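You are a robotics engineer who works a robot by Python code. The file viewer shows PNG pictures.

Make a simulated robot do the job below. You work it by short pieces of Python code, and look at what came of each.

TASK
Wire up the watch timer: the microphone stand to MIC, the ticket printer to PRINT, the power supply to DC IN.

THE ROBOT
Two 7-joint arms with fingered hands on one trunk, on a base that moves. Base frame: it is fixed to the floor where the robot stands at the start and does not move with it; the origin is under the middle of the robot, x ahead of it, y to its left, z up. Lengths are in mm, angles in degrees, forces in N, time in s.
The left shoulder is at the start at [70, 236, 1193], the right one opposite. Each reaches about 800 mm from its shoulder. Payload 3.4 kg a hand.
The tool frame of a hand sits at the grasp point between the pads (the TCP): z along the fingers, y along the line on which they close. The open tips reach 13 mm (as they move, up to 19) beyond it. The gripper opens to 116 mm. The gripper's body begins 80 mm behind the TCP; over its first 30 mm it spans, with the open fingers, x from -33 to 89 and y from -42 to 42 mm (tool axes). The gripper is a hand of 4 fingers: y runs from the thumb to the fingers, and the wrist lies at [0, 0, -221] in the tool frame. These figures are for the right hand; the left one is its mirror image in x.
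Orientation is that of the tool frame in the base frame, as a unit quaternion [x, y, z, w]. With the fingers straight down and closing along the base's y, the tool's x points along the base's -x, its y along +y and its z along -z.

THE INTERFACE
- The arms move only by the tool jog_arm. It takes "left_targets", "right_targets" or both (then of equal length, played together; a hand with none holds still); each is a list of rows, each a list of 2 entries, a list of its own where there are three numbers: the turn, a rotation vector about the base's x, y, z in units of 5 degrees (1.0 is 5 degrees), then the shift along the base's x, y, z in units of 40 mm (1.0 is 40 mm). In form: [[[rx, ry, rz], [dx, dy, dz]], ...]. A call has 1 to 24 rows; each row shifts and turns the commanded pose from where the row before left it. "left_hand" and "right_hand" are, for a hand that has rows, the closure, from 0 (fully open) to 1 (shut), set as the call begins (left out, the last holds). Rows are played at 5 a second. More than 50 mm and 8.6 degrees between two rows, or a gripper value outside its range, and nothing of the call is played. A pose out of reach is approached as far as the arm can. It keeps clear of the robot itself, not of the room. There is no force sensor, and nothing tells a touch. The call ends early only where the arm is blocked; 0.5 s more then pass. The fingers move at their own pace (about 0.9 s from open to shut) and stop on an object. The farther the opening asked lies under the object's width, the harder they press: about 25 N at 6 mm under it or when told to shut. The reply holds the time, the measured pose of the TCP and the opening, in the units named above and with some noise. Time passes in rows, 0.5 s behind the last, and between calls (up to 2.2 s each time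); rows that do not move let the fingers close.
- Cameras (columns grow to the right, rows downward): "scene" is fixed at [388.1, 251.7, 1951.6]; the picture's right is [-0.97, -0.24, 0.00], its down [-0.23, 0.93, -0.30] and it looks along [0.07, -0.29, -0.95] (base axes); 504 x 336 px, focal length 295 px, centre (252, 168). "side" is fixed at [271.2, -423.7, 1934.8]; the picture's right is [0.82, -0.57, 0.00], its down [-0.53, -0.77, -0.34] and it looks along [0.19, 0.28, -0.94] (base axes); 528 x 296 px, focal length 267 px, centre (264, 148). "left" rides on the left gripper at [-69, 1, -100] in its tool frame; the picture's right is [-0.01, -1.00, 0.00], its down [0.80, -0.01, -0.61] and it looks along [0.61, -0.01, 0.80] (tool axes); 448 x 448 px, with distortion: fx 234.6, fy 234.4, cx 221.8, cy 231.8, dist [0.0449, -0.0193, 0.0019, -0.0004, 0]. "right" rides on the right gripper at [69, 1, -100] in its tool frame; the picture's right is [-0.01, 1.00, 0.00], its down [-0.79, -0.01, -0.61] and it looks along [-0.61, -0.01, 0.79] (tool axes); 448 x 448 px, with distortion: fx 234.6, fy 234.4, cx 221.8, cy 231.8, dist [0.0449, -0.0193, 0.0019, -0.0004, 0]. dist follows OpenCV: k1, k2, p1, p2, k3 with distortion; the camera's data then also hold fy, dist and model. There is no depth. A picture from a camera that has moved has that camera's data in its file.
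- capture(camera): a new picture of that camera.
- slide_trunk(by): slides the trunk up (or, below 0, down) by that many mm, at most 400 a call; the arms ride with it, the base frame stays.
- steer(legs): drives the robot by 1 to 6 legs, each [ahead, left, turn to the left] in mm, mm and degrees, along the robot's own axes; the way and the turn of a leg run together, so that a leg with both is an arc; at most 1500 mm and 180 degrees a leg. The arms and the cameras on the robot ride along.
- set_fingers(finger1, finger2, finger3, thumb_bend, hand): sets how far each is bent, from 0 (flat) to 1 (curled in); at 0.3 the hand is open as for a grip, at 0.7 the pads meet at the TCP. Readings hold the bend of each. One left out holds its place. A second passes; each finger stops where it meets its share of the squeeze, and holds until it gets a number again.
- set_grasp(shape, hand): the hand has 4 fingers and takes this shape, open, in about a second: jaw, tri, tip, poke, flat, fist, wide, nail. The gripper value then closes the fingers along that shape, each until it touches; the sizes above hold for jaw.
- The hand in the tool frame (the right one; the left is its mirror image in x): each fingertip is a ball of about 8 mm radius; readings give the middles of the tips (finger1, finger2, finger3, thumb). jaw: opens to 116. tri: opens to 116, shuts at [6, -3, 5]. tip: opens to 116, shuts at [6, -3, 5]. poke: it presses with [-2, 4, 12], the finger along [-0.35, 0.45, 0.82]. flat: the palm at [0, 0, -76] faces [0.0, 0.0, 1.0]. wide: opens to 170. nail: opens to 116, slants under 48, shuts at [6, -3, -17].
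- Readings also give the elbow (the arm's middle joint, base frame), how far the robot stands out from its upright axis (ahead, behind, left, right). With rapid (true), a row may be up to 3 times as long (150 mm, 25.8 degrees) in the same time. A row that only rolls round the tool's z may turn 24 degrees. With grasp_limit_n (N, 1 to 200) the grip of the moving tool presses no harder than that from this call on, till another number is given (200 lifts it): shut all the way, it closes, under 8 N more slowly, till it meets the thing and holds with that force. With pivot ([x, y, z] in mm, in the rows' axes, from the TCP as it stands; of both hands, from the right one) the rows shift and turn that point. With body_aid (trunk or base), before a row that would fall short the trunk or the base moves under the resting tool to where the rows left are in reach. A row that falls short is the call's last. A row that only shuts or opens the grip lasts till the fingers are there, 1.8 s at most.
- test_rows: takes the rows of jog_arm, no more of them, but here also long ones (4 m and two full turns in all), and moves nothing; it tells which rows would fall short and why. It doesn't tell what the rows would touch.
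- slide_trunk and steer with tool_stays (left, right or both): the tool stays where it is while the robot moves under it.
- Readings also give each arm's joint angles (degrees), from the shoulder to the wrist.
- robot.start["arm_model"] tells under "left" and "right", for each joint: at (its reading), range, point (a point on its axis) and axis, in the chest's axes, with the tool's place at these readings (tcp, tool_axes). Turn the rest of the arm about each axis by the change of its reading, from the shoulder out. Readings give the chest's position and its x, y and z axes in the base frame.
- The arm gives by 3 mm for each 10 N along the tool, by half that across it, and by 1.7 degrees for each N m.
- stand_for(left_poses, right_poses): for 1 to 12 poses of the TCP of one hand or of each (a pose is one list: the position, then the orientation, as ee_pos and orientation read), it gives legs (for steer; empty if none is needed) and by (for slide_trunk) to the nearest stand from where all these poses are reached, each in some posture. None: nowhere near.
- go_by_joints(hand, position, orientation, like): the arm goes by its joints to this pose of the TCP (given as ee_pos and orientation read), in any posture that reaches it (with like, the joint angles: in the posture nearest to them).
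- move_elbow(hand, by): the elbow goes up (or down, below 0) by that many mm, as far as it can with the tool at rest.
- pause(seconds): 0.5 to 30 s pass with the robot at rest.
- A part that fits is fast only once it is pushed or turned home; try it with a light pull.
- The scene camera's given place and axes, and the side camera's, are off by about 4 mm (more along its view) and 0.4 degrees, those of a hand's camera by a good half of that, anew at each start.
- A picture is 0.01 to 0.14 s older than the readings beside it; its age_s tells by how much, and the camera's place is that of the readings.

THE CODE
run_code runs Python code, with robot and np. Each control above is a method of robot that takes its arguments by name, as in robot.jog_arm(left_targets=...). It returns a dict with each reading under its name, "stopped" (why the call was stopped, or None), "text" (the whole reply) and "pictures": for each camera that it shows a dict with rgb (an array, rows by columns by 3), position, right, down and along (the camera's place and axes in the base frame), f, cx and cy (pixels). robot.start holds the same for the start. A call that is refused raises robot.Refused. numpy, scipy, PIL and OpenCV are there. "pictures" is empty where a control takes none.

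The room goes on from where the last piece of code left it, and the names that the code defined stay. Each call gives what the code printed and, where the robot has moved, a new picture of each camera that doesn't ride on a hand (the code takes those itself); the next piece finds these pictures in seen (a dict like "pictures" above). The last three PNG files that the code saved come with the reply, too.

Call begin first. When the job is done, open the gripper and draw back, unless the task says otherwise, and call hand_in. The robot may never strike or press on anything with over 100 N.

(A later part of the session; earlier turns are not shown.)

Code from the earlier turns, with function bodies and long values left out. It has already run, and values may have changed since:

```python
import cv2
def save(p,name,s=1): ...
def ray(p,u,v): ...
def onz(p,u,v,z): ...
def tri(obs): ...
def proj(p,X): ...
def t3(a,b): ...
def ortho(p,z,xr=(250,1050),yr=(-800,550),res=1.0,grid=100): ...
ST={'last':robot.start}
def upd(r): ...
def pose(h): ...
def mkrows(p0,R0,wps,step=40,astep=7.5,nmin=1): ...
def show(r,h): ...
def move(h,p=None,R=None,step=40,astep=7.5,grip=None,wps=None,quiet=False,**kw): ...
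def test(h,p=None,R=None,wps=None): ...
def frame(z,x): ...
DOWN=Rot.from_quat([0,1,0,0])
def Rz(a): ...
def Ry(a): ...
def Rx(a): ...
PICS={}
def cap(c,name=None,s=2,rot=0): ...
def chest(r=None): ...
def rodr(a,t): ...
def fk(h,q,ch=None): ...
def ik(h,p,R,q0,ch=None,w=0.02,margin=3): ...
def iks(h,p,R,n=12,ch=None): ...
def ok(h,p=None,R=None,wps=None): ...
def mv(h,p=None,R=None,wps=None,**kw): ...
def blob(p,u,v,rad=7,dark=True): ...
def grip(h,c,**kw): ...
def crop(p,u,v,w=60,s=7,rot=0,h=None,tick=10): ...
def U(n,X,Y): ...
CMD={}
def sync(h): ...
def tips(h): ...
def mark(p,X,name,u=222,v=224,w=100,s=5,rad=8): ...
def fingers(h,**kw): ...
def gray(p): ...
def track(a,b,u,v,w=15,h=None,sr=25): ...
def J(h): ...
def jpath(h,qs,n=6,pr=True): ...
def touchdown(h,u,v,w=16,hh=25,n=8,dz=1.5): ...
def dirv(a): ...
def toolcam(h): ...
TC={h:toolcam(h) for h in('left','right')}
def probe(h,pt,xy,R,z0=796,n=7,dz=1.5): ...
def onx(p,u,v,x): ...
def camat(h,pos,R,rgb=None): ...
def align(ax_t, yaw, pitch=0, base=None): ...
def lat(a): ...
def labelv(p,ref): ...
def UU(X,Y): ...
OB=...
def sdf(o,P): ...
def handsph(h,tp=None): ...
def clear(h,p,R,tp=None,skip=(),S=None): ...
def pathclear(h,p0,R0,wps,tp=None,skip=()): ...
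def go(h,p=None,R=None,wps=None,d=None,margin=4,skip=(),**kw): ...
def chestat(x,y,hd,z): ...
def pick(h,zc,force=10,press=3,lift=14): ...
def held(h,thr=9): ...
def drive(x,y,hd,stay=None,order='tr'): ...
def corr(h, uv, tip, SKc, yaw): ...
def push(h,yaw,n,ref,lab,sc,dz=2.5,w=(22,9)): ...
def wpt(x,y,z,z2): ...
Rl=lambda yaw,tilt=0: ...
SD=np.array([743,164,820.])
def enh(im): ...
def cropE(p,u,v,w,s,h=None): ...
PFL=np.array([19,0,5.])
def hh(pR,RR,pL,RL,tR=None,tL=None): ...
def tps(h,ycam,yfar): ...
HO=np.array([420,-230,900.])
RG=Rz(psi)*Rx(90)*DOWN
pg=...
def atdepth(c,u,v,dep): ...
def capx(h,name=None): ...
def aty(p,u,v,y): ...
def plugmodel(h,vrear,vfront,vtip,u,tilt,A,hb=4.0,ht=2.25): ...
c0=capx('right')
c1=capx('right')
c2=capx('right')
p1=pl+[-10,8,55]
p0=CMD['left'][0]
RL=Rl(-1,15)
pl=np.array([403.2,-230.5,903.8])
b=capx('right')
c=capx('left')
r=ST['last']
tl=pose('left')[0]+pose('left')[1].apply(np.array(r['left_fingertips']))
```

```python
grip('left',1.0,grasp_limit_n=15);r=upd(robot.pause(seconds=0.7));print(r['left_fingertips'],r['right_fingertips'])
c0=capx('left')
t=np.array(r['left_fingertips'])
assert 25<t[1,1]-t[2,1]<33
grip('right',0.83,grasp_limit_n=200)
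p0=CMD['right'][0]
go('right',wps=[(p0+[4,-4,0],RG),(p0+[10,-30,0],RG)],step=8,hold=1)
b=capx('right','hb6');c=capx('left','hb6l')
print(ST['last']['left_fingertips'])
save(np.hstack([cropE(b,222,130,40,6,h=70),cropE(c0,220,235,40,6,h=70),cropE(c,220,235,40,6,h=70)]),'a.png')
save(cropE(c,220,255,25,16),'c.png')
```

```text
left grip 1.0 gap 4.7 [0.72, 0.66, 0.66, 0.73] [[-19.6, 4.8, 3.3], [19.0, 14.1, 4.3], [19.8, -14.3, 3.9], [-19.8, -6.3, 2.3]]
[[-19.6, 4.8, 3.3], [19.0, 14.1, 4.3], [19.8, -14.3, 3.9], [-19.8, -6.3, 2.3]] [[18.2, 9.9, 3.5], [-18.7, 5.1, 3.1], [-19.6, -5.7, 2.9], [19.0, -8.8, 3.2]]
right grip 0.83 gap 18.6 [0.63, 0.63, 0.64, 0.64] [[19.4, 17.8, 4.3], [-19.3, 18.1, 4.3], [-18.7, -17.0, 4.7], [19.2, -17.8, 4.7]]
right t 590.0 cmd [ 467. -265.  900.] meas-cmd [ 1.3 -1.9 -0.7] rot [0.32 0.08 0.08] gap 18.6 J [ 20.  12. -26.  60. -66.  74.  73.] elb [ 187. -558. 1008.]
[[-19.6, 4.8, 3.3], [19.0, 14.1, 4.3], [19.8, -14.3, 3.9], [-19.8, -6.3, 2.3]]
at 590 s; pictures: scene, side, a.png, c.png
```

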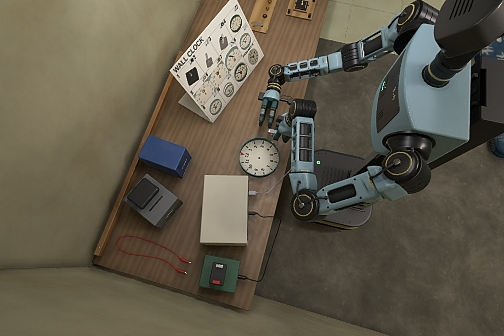

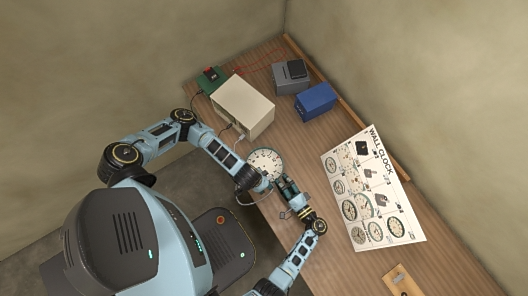

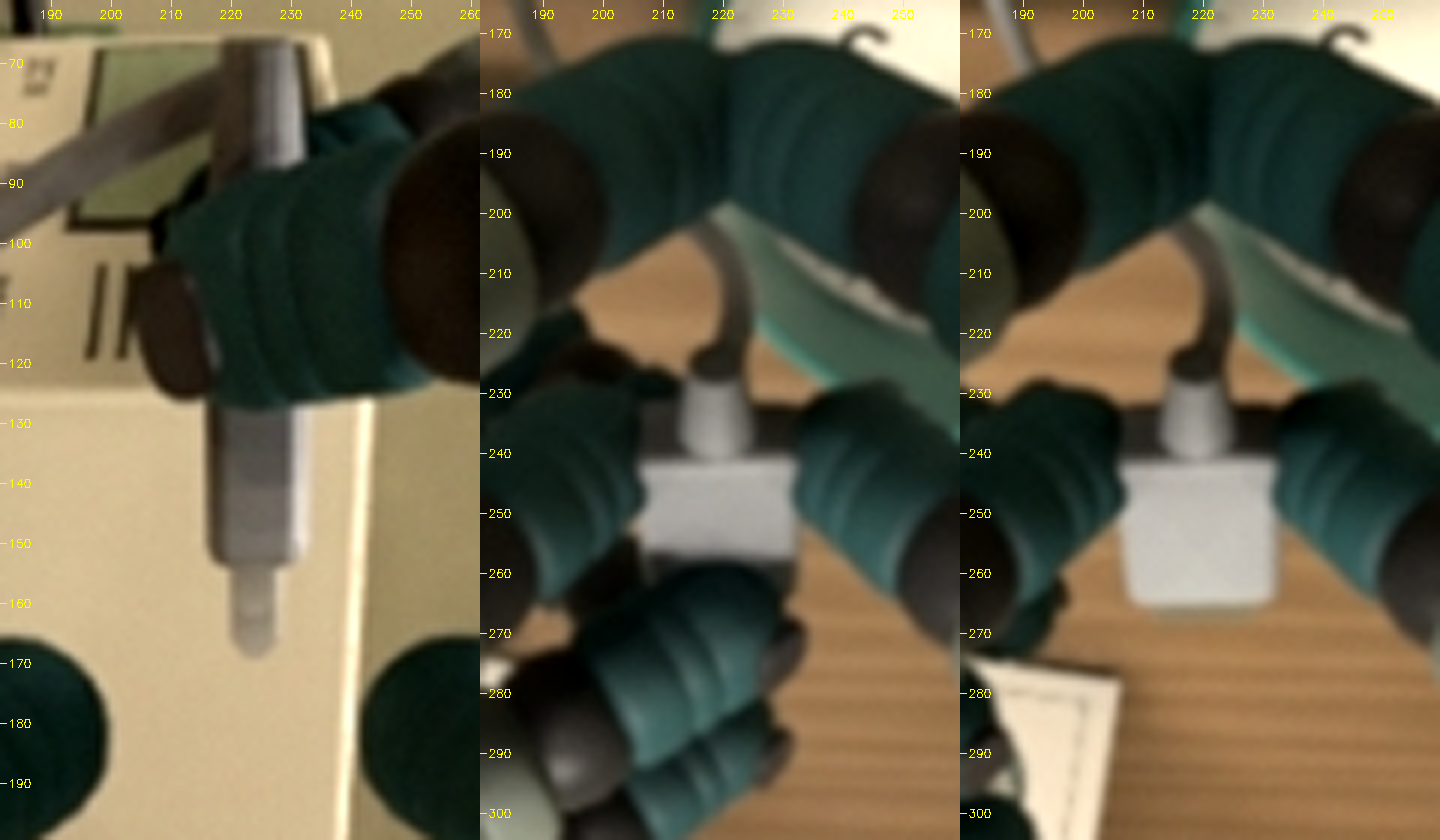

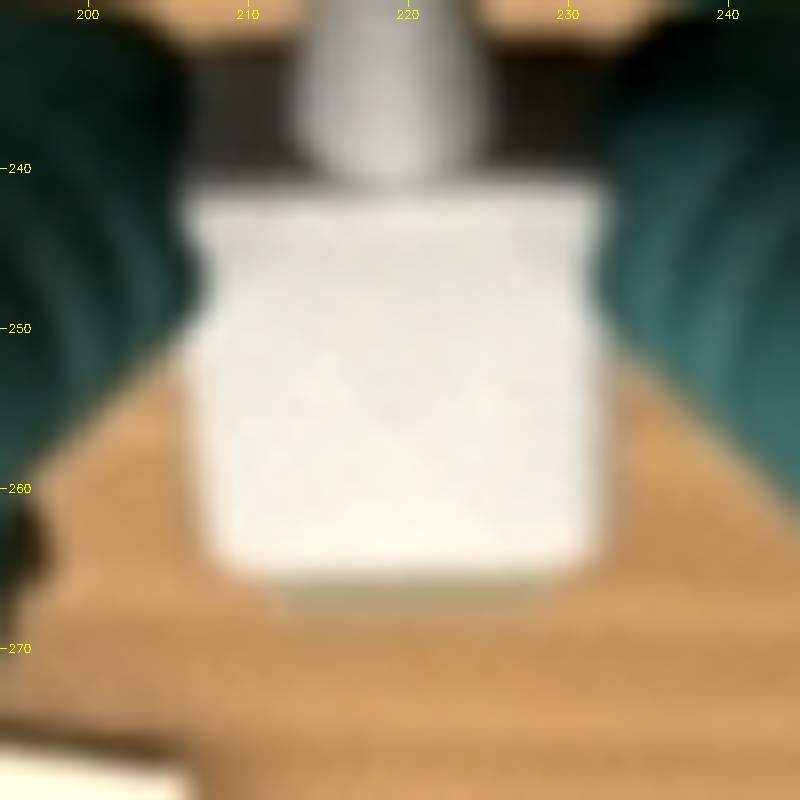

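```python
b=PICS['hb6']
for nm,uv,y in [('relief',(225,68),-233),('mid',(224.5,130),-238),('front',(224.3,153.5),-238),('tip',(223.7,168),-236)]:print(nm,aty(b,*uv,y))
for tl_,dz in((16,4.2),(17,4.2)):print(plugmodel('left',241.2,265.2,268.3,220.2,tl_,np.array([19,0,dz])))
go('right',wps=[([460,-320,930],RG),([400,-420,980],Rx(45)*DOWN),([330,-480,1000],DOWN)],step=35,astep=8)
go('left',wps=[([395,-190,960],Rl(-5,15)),([395,-70,1010],Rl(-10,15)),([470,-50,1010],Rl(-10,15))],step=25,hold=1)
c=capx('left');print(ST['last']['left_fingertips'],ST['last']['stands out'])
save(c['rgb'],'a.png',2)
```

```text
relief [ 406.42 -233.    902.07]
mid [ 431.54 -238.    901.67]
front [ 443.39 -238.    901.52]
tip [ 452.29 -236.    901.16]
(array([[10.62, -0.43,  1.8 ],
       [37.45, -0.49,  9.49],
       [44.79, -0.49, 11.6 ]]), array([-8.72, 19.19, 26.83]))
(array([[10.37, -0.43,  1.56],
       [37.9 , -0.49,  9.98],
       [45.51, -0.49, 12.3 ]]), array([-9.02, 19.76, 27.72]))
right t 594.2 cmd [ 330. -480. 1000.] meas-cmd [ 0.9  0.6 -0.2] rot [ 0.11 -0.11 -0.34] gap 18.5 J [  36.   58.  -42.  139. -108.  108.  157.] elb [ 185. -734. 1136.]
left t 597.4 cmd [ 470.  -50. 1010.] meas-cmd [-1.2 -0.3 -1.9] rot [-0.32  0.38  0.35] gap 4.6 J [  53.   59.  -54.  119. -114.   90.  132.] elb [ 211.  180. 1170.]
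[[-19.6, 4.8, 3.3], [19.0, 14.1, 4.3], [19.8, -14.3, 3.9], [-19.8, -6.3, 2.3]] [500.0, 263.0, 533.0, 528.0]
at 597 s; pictures: scene, side, a.png
```

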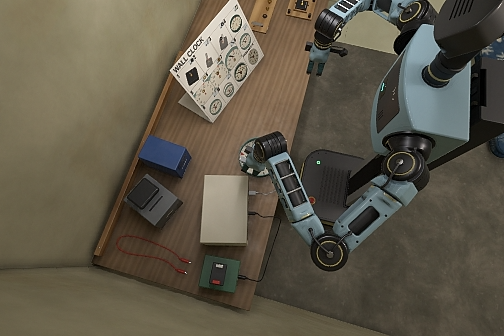

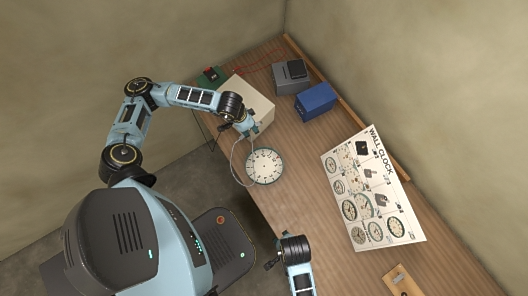

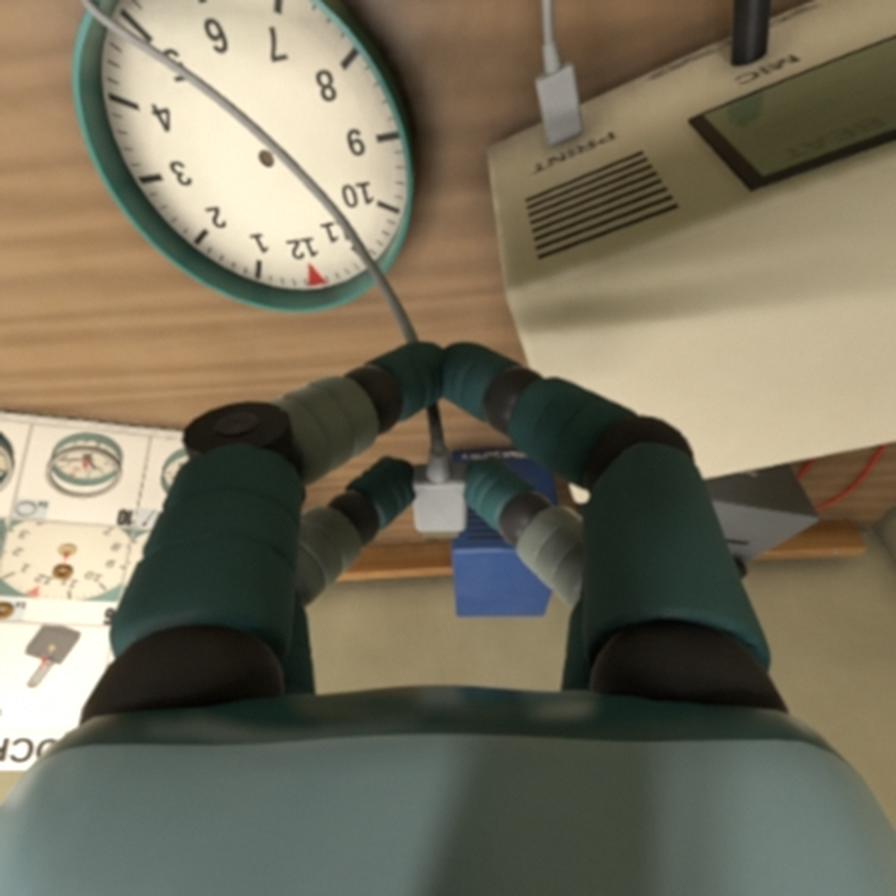

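```python
OB['timer']['c']=[526,109.5];OB['timer']['yaw']=12.8
PM,_=plugmodel('left',241.2,265.2,268.3,220.2,16.5,np.array([19,0,4.3]));tipL=PM[2];print(tipL)
YD=-23;RI=Rl(YD,16.5);print(SD)
for back in(25,10,-10):
    p=np.array([741,163,822])-back*dirv(YD)-RI.apply(tipL);print(p,clear('left',p,RI)[:3])
drive(5,-170,0,stay='left')
print(ST['last']['left_fingertips'])
drive(190,-170,0)
c=capx('left');print(ST['last']['left_fingertips'])
save(c['rgb'],'b.png',2)
```

```text
[45.29 -0.49 12.09]
[743. 164. 820.]
[674.66 190.63 820.73] [(-16.2, 'timer', 'cam'), (24.2, 'table', 'tip0'), (45.9, 'printer', 'tip1')]
[688.47 184.77 820.73] [(-4.1, 'timer', 'cam'), (24.2, 'table', 'tip0'), (30.9, 'printer', 'tip1')]
[706.88 176.95 820.73] [(10.9, 'printer', 'tip1'), (12.1, 'timer', 'cam'), (24.2, 'table', 'tip0')]
base [7.5, -168.3, 0.4] stopped None out [500.0, 263.0, 459.0, 529.0] t 600.2
left t 600.2 pos [470.7, -53.6, 1008.6] q [0.988, -0.086, 0.127, 0.012] gap 4.6 J [57.7, 38.8, -60.0, 115.4, -122.0, 98.6, 143.8] elb [271.6, 214.7, 1145.4] stopped: None
right t 600.2 pos [329.6, -373.4, 1001.3] q [0.002, 1.0, 0.001, 0.001] gap 18.5 J [36.1, 57.7, -41.7, 138.7, -108.4, 108.2, 156.8] elb [186.2, -631.4, 1134.4] stopped: None
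[[-19.6, 4.8, 3.3], [19.0, 14.1, 4.3], [19.8, -14.3, 3.9], [-19.8, -6.3, 2.3]]
base [183.3, -175.9, -0.0] stopped None out [501.0, 263.0, 460.0, 529.0] t 607.0
left t 607.0 pos [652.1, -57.1, 1008.4] q [0.988, -0.089, 0.128, 0.013] gap 4.6 J [57.6, 38.8, -60.0, 115.3, -122.0, 98.6, 143.8] elb [452.4, 212.2, 1142.4] stopped: None
right t 607.0 pos [511.6, -375.9, 999.6] q [0.004, 1.0, 0.002, 0.0] gap 18.5 J [36.1, 57.7, -41.7, 138.6, -108.4, 108.2, 156.7] elb [366.2, -632.4, 1137.5] stopped: None
[[-19.6, 4.8, 3.3], [19.0, 14.1, 4.3], [19.8, -14.3, 3.9], [-19.8, -6.3, 2.3]]
at 607 s; pictures: scene, side, b.png
```

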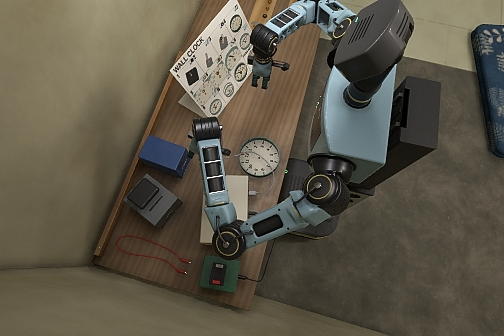

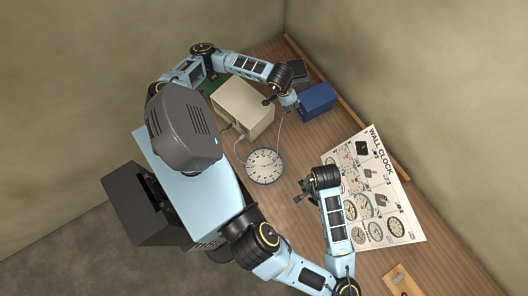

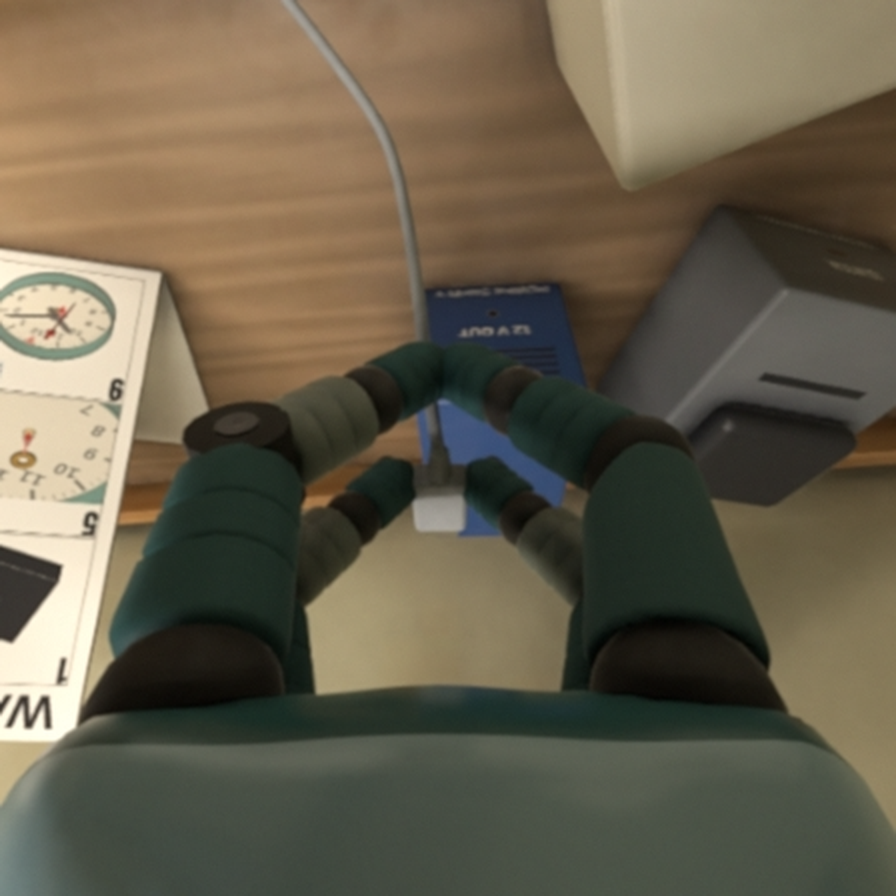

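```python
for tl_ in (6,9,12,14,16.5):
    R_=Rl(YD,tl_);print(tl_,[clear('left',np.array([741,163,822])-back*dirv(YD)-R_.apply(tipL),R_)[0][:2] for back in(15,10,6,3,0)])
R8=Rl(YD,6)
P=lambda back,z,R_:np.array([741,163,z])-back*dirv(YD)-R_.apply(tipL)
print(P(15,880,R8))
go('left',wps=[([690,-40,940],Rl(-10,8)),([700,30,905],Rl(-15,6)),([690,120,900],R8),(P(22,885,R8),R8)],step=22,hold=2)
c=capx('left','da1');print(ST['last']['left_fingertips'])
save(c['rgb'],'a.png',2)
```

```text
6 [(5.5, 'timer'), (9.6, 'timer'), (12.8, 'timer'), (15.3, 'timer'), (17.7, 'timer')]
9 [(1.2, 'timer'), (5.3, 'timer'), (8.5, 'timer'), (11.0, 'timer'), (13.4, 'timer')]
12 [(-2.7, 'timer'), (1.3, 'timer'), (4.6, 'timer'), (7.0, 'timer'), (9.4, 'timer')]
14 [(-5.2, 'timer'), (-1.2, 'timer'), (2.1, 'timer'), (4.5, 'timer'), (6.9, 'timer')]
16.5 [(-8.1, 'timer'), (-4.1, 'timer'), (-0.8, 'timer'), (1.6, 'timer'), (4.0, 'timer')]
[684.37 186.5  887.29]
left t 611.0 cmd [677.93 189.24 892.29] meas-cmd [-1.73  1.66 -1.59] rot [-0.29  0.1   0.23] gap 4.6 J [  46.   63.  -58.   91. -108.   76.   91.] elb [ 368.  294. 1162.]
[[-19.6, 4.8, 3.3], [19.0, 14.1, 4.3], [19.8, -14.3, 3.9], [-19.8, -6.3, 2.3]]
at 611 s; pictures: scene, side, a.png
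```

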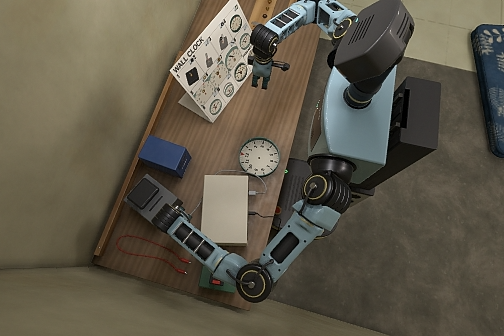

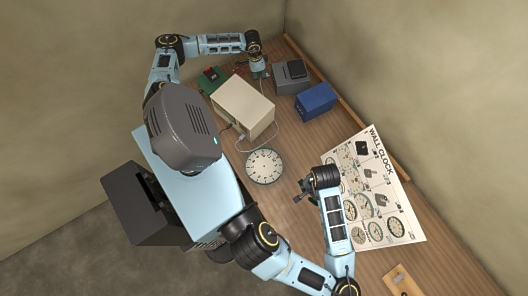

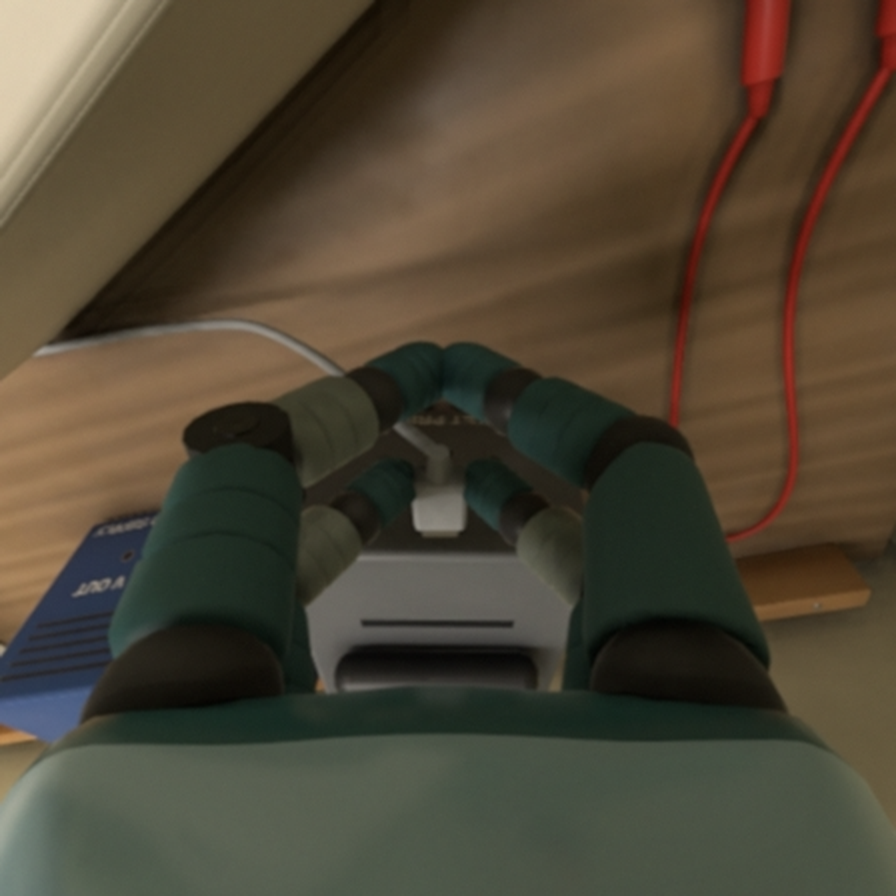

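```python
R_=Rl(YD,-12)
go('left',np.array([741,163,925])-0*dirv(YD)+10*lat(YD)-R_.apply(tipL)+5*dirv(YD),R_,step=20,hold=2)
c2=capx('left','da2')
go('left',wps=[(P(18,900,R8),R8),(P(16,848,R8),R8)],step=15,hold=2)
c3=capx('left','da3');print(ST['last']['left_fingertips'])
save(np.hstack([c2['rgb'],c3['rgb']]),'a.png',2)
save(np.hstack([cropE(c2,220,150,70,6),cropE(c3,220,260,70,6)]),'b.png')
```

```text
left t 612.4 cmd [710.85 186.13 946.24] meas-cmd [-0.55  0.47 -0.34] rot [-0.1  -0.15  0.27] gap 4.6 J [  64.   44.  -62.   65. -112.  102.   84.] elb [ 450.  231. 1170.]
left t 614.6 cmd [683.45 186.89 855.29] meas-cmd [-2.05  2.01  0.81] rot [-0.09 -0.06  0.13] gap 4.6 J [  44.   59.  -58.   86. -111.   72.   89.] elb [ 374.  284. 1148.]
[[-19.6, 4.8, 3.3], [19.0, 14.1, 4.3], [18.9, -13.0, 3.8], [-19.8, -6.3, 2.3]]
at 615 s; pictures: scene, side, a.png, b.png
```

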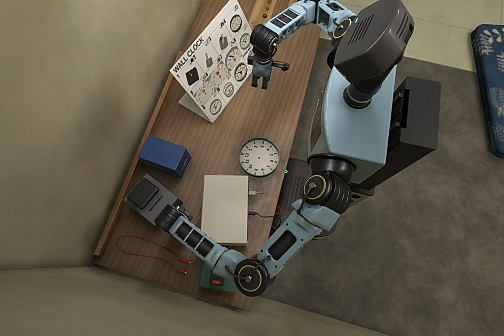

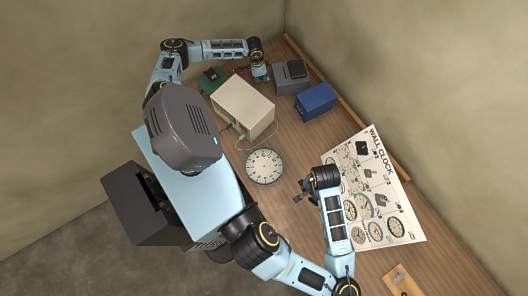

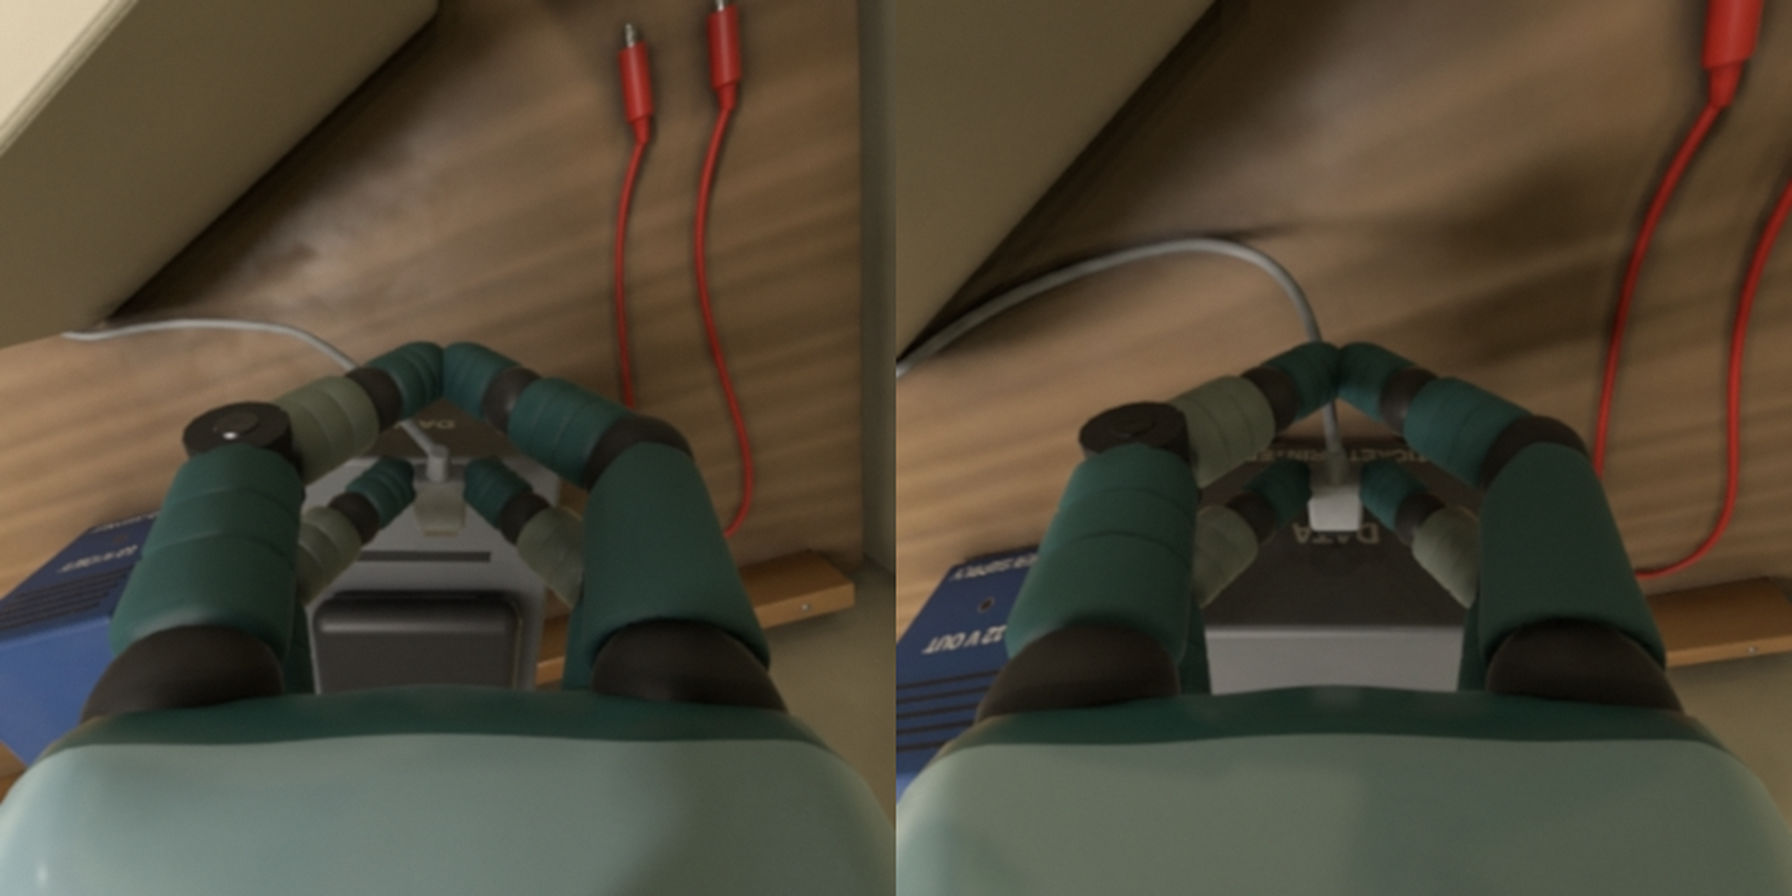

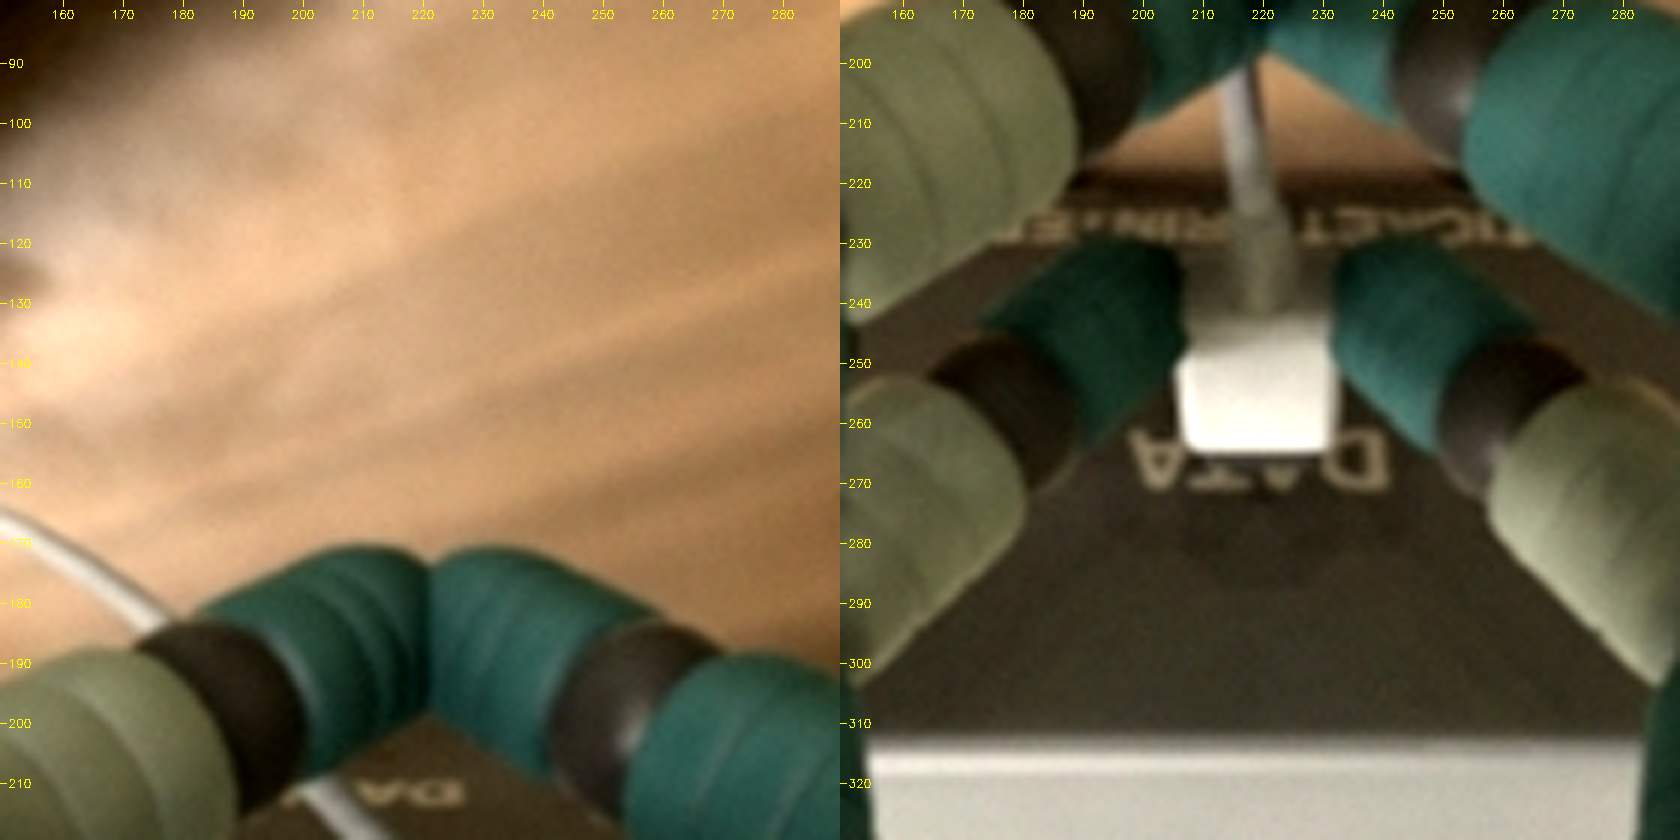

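```python
c1,c2,c3=PICS['da1'],PICS['da2'],PICS['da3']
n=dirv(YD);O=np.array([741,163,0])
def rel(X):return np.round([(X-O)@n,(X-O)@lat(YD),X[2]],1)
X,e=tri([(c2,226.5,211.4),(c3,239.5,266)]);print('D',rel(X),e)
for c,v in((c1,275.5),(c2,229),(c3,312.7)):
    print([rel(onz(c,220,v,z)) for z in(870,873,876)])
print('edge yaw',[rel(onz(c3,u,v,873)) for u,v in((157,312.2),(280,313.2))])
print('bottom',rel(onz(c3,205,221.5,783)))
print('timer bottom',[onz(c2,u/2,v/2,783) for u,v in((436,18),(270,170),(110,318))])
print('timer top',[onz(c2,u/2,v/2,925) for u,v in((140,0),(0,155))],[onz(c1,u/2,v/2,925) for u,v in((175,0),(0,228))])
o=OB['timer'];print([np.r_[o['c'],0]+80*dirv(o['yaw'])+s*lat(o['yaw']) for s in(120,60,0,-120)])
save(np.hstack([cropE(c1,220,275,50,8,h=30),cropE(c2,210,220,50,8,h=30)]),'a.png')
```

```text
D [ -4.6  17.7 836.6] [0.77 0.77]
[array([  7.4,   2.1, 870. ]), array([  3.3,   2.1, 873. ]), array([ -0.8,   2.1, 876. ])]
[array([ -0.2,  12.1, 870. ]), array([ -1.6,  12.1, 873. ]), array([ -2.9,  12.1, 876. ])]
[array([  5. ,   2.1, 870. ]), array([ -0.7,   2.1, 873. ]), array([ -6.4,   2.1, 876. ])]
edge yaw [array([ -1.2, -39.8, 873. ]), array([ -0.9,  42.2, 873. ])]
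bottom [ -3.4 -12.8 783. ]
timer bottom [array([580.89, 238.95, 783.  ]), array([603.12, 139.8 , 783.  ]), array([631.87,  19.13, 783.  ])]
timer top [array([596.65, 165.29, 925.  ]), array([607.62, 116.2 , 925.  ])] [array([589.75, 201.96, 925.  ]), array([597.35, 167.22, 925.  ])]
[array([577.43, 244.24,   0.  ]), array([590.72, 185.73,   0.  ]), array([604.01, 127.22,   0.  ]), array([630.6 ,  10.21,   0.  ])]
at 615 s; pictures: a.png
```

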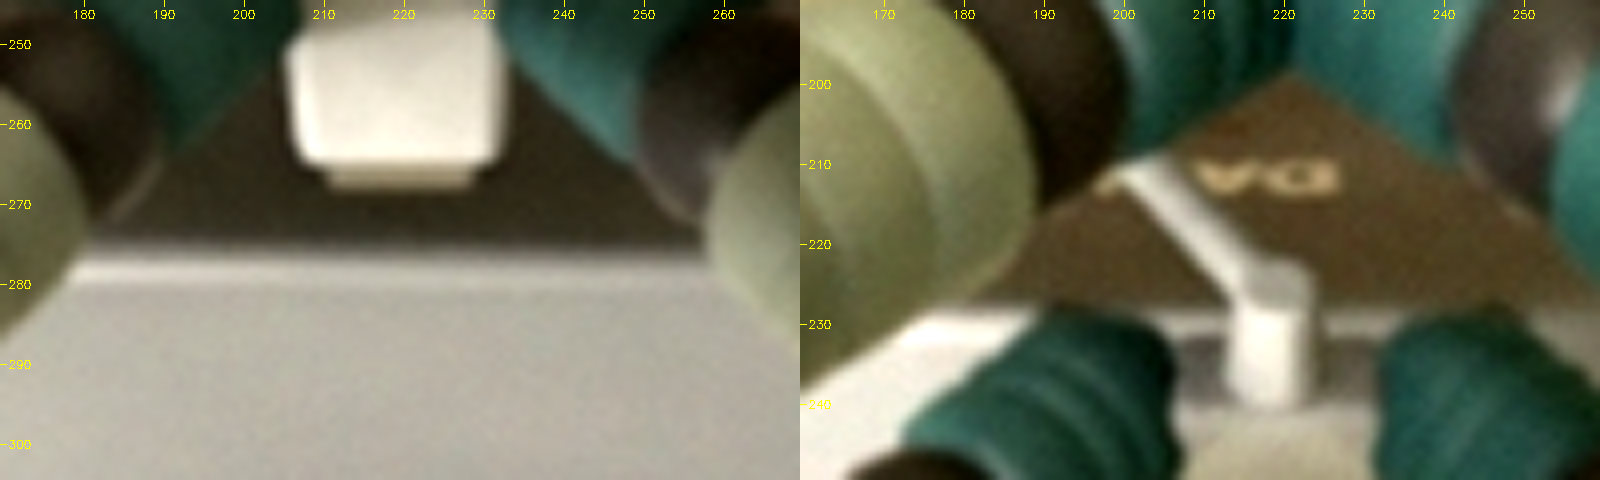

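```python
OB['timer']['c']=[529,110];OB['printer']['c']=list(np.array([739.5,164.5])+78*dirv(YD)[:2])
FD=np.array([741,163,0.])-1.2*n+1.0*lat(YD)   # face centre, cmd frame
R4=Rl(YD,4);BL=np.array([19,0,4.3])
Bp=lambda back,z,R_:FD+[0,0,z]-back*n-R_.apply(BL)
print(clear('left',Bp(13.5,880,R4),R4)[:3])
go('left',wps=[(CMD['left'][0]+[0,0,40],R4),(Bp(13.5,893,R4),R4),(Bp(13.5,886,R4),R4)],step=10,hold=2,margin=2)
ims=[capx('left')]
for k in range(3):
    go('left',d=[0,0,-1.8],hold=2,check=False,margin=2);ims.append(capx('left'))
    print(track(ims[0],ims[-1],220,263,14,5,sr=10)[0],np.array(ST['last']['left_fingertips'])[1:3,1])
save(np.hstack([cropE(p,220,255,22,9,h=35) for p in ims]),'b.png')
```

```text
[(5.7, 'printer', 'tip1'), (54.1, 'timer', 'cam'), (76.3, 'lid', 'f1.1')]
left t 616.8 cmd [710.14 177.19 888.96] meas-cmd [ 0.06 -0.39  1.84] rot [-0.09  0.16  0.15] gap 4.6 J [  51.   54.  -58.   80. -111.   81.   88.] elb [ 402.  266. 1148.]
left t 617.4 cmd [710.14 177.19 887.16] meas-cmd [1.16 1.41 2.04] rot [-0.09  0.16  0.15] gap 4.6 J [  51.   53.  -58.   80. -111.   81.   88.] elb [ 402.  266. 1148.]
[0.18 1.63] [ 14.1 -13. ]
left t 618.1 cmd [710.14 177.19 885.36] meas-cmd [-0.14  0.41  1.54] rot [-0.12  0.05  0.13] gap 4.6 J [  50.   53.  -58.   80. -112.   81.   88.] elb [ 402.  266. 1148.]
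[0.19 2.97] [ 14.1 -13. ]
left t 618.9 cmd [710.14 177.19 883.56] meas-cmd [0.16 0.81 1.64] rot [-0.12  0.05  0.15] gap 4.6 J [  50.   53.  -58.   80. -112.   80.   88.] elb [ 402.  266. 1149.]
[0.26 6.32] [ 14.1 -13. ]
at 619 s; pictures: scene, side, b.png
```

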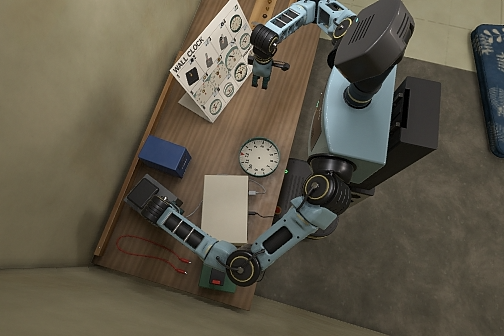

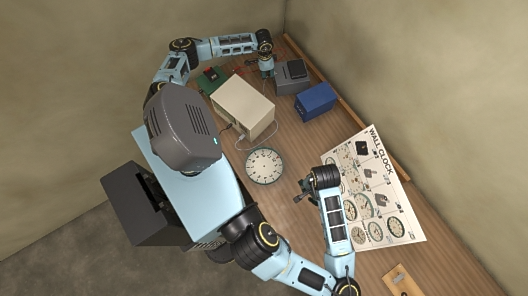

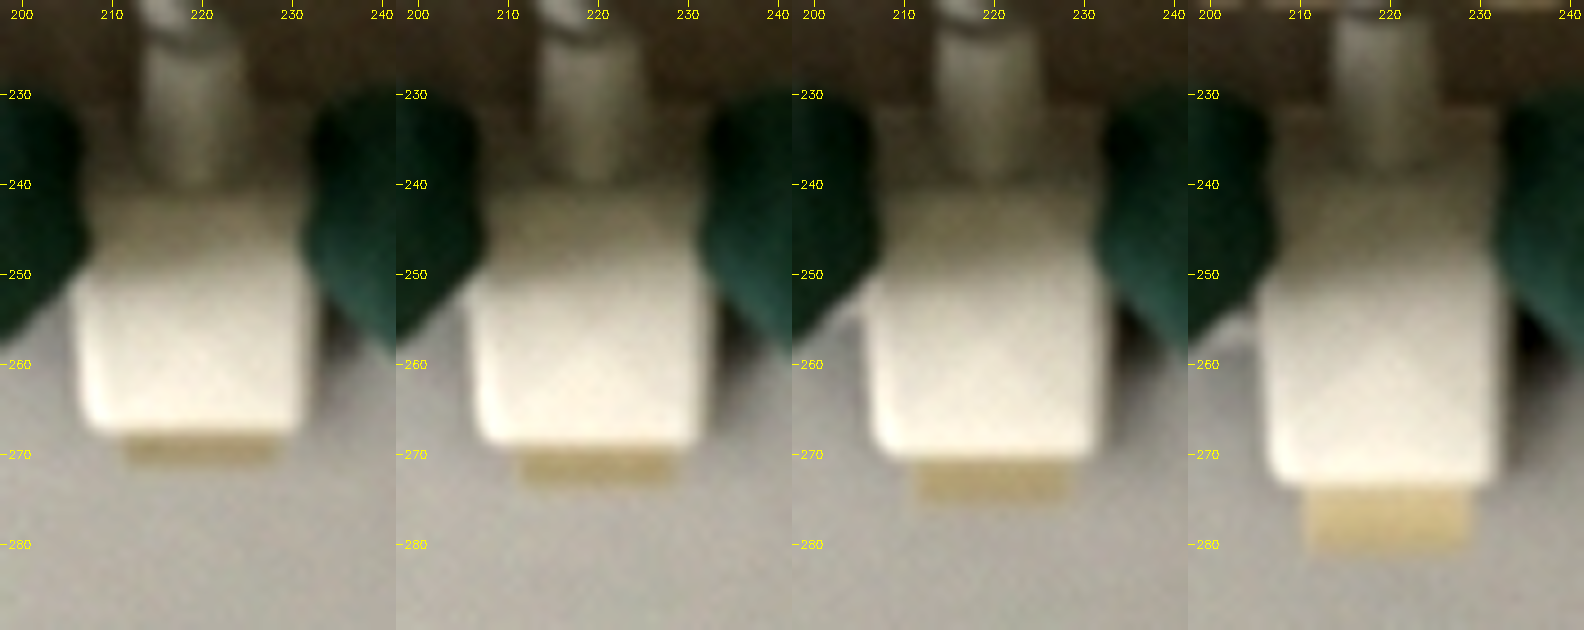

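```python
go('left',wps=[(CMD['left'][0]+[0,0,12],R4),(CMD['left'][0]+[0,0,12]-26*n,R4)],step=8,hold=2,margin=2)
c=capx('left','da4')
save(cropE(c,220,255,30,14,h=35),'a.png')
def predict(tilt,A,s=(-8.8,19.2,26.8),h='left'):
    a=np.array([np.cos(np.radians(tilt)),0,np.sin(np.radians(tilt))]);up=np.array([np.sin(np.radians(tilt)),0,-np.cos(np.radians(tilt))])
    return proj(TC[h],[A+s[0]*a+4*up,A+s[1]*a+4*up,A+s[2]*a+2.25*up])[:,1]
for t_ in(16.5,10,5,0,-3,-6):print(t_,predict(t_,np.array([19,-.5,4.3])))
```

```text
left t 620.6 cmd [686.2  187.35 895.56] meas-cmd [-0.    1.05  0.74] rot [0.02 0.13 0.02] gap 4.6 J [  48.   60.  -57.   87. -110.   80.   90.] elb [ 382.  285. 1159.]
16.5 [241.16 264.9  267.89]
10 [239.25 267.44 271.61]
5 [237.83 269.24 274.34]
0 [236.47 270.9  276.92]
-3 [235.68 271.81 278.39]
-6 [234.92 272.67 279.79]
at 621 s; pictures: scene, side, a.png
```

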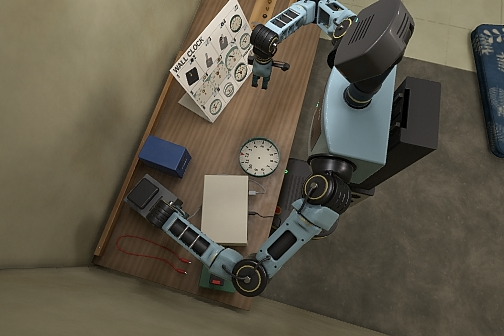

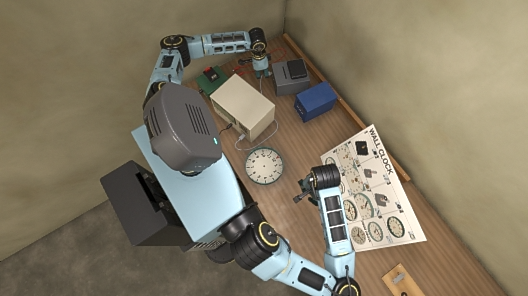

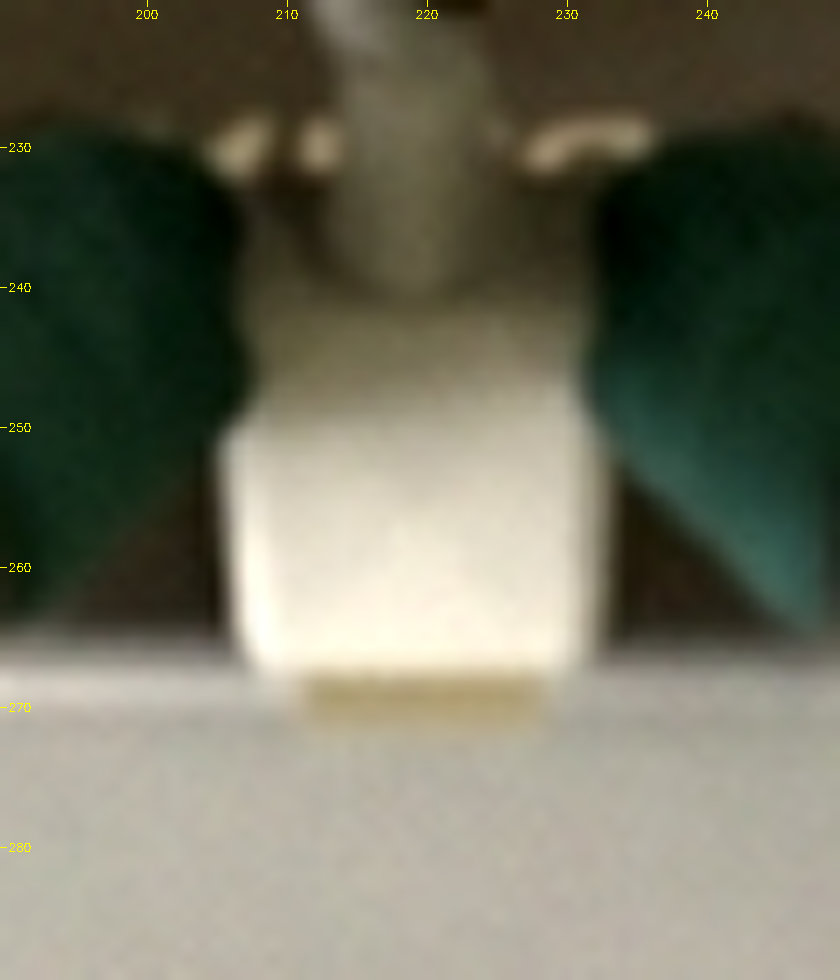

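```python
for t_,dz in((10.5,4.3),(10.5,3.7),(11.5,3.7)):print(plugmodel('left',240.8,267.7,271.9,219.8,t_,np.array([19,0,dz])))
PM,_=plugmodel('left',240.8,267.7,271.9,219.8,11,np.array([19,0,3.9]));tipL=PM[2];print(tipL)
R3_=Rl(YD,3)
zc=819.5  # the arm stands about 1 mm above its aim here
P=lambda back,z,R_:FD+[0,0,z]-back*n-R_.apply(tipL)
print(clear('left',P(9,zc,R3_),R3_)[:3])
go('left',wps=[(P(11,870,R3_),R3_),(P(9,zc,R3_),R3_)],step=10,hold=2,margin=3)
c=capx('left','da5');print(ST['last']['left_fingertips'])
save(np.hstack([cv2.resize(c['rgb'],(896,896),interpolation=cv2.INTER_CUBIC),cropE(c,220,280,32,14)]),'b.png')
```

```text
(array([[11.56, -0.2 ,  2.92],
       [38.4 , -0.24,  7.9 ],
       [46.06, -0.24,  9.31]]), array([-7.56, 19.73, 27.52]))
(array([[10.97, -0.21,  2.21],
       [37.63, -0.24,  7.15],
       [45.25, -0.24,  8.56]]), array([-8.16, 18.95, 26.69]))
(array([[10.76, -0.21,  2.02],
       [38.  , -0.24,  7.57],
       [45.86, -0.24,  9.17]]), array([-8.41, 19.39, 27.41]))
[45.82 -0.24  9.11]
[(11.4, 'timer', 'cam'), (24.9, 'printer', 'f1.1'), (33.9, 'table', 'tip0')]
left t 622.9 cmd [689.35 185.75 826.2 ] meas-cmd [-1.85  2.05  0.6 ] rot [-0.07  0.09  0.04] gap 4.6 J [  44.   53.  -60.   77. -113.   73.   86.] elb [ 390.  266. 1133.]
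[[-19.6, 4.8, 3.3], [19.0, 14.1, 4.3], [18.9, -13.0, 3.8], [-19.8, -6.3, 2.3]]
at 623 s; pictures: scene, side, b.png
```

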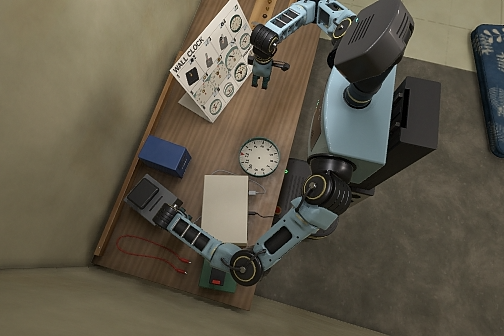

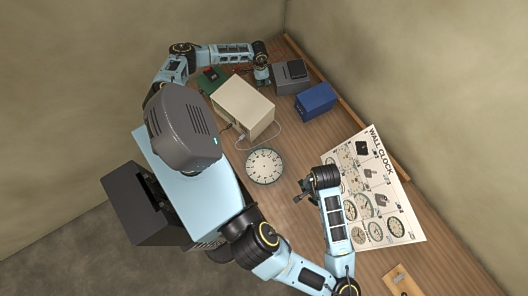

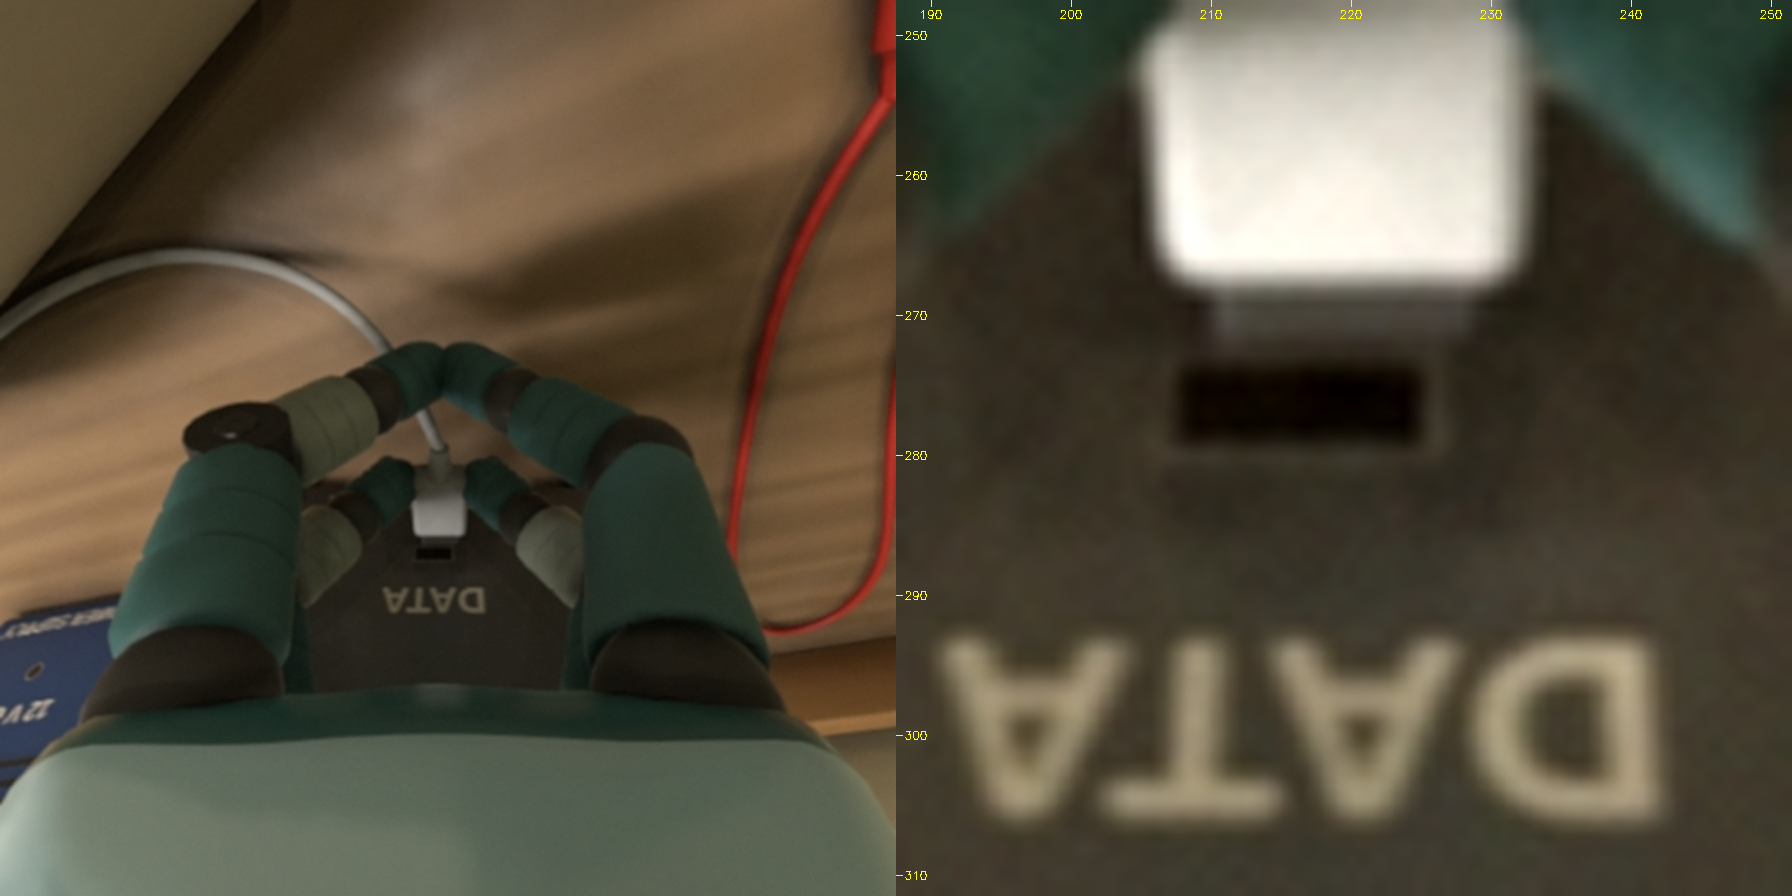

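```python
c5=PICS['da5']
X,e=tri([(c2,226.3,211.4),(c3,239.3,266),(c5,240.2,299.6)]);print('D',rel(X),e)
for z in(819.5,820.3,821):print(rel(onz(c5,216.5,276.4,z)))
pm,Rm=pose('left');print('tip meas',rel(pm+Rm.apply(tipL)))
e,dist,X=corr('left',(216.5,276.4),tipL,FD+[0,0,820],YD);print(e,dist,X)
```

```text
D [ -5.2  17.4 837.7] [0.79 0.91 0.53]
[ -4.8   1.7 819.5]
[ -5.8   1.8 820.3]
[ -6.6   1.8 821. ]
tip meas [-12.7   2.2 820.1]
[-0.92 -2.17 -0.9 ] 8.999999999999941 [739.37 162.22 818.6 ]
at 623 s; pictures: none, as the robot has not moved
```

```python
T=CMD['left'][0]+CMD['left'][1].apply(tipL)
T=T-2.3*lat(YD)+3.5*n+[0,0,0.3]
R8=Rl(YD,8)
print(clear('left',T-R8.apply(tipL),R8)[:2])
s0=cap('scene')
go('left',T-R8.apply(tipL),R8,step=3,astep=2,hold=2,margin=2)
c=capx('left','da6');pm,Rm=pose('left');print('tip meas',rel(pm+Rm.apply(tipL)))
save(cropE(c,220,275,36,12),'a.png')
print(proj(s0,[[760,200,875],[730,110,875],[577,244,927]]))
```

```text
[(5.6, 'timer', 'cam'), (24.0, 'printer', 'tip1')]
left t 624.2 cmd [691.29 182.43 822.45] meas-cmd [-1.39  1.67 -0.75] rot [-0.11  0.07 -0.01] gap 4.6 J [  41.   56.  -59.   80. -113.   67.   87.] elb [ 381.  271. 1129.]
tip meas [ -8.6  -0.3 819. ]
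[[155.52 221.04]
 [171.3  199.16]
 [197.96 244.85]]
at 624 s; pictures: scene, side, a.png
```

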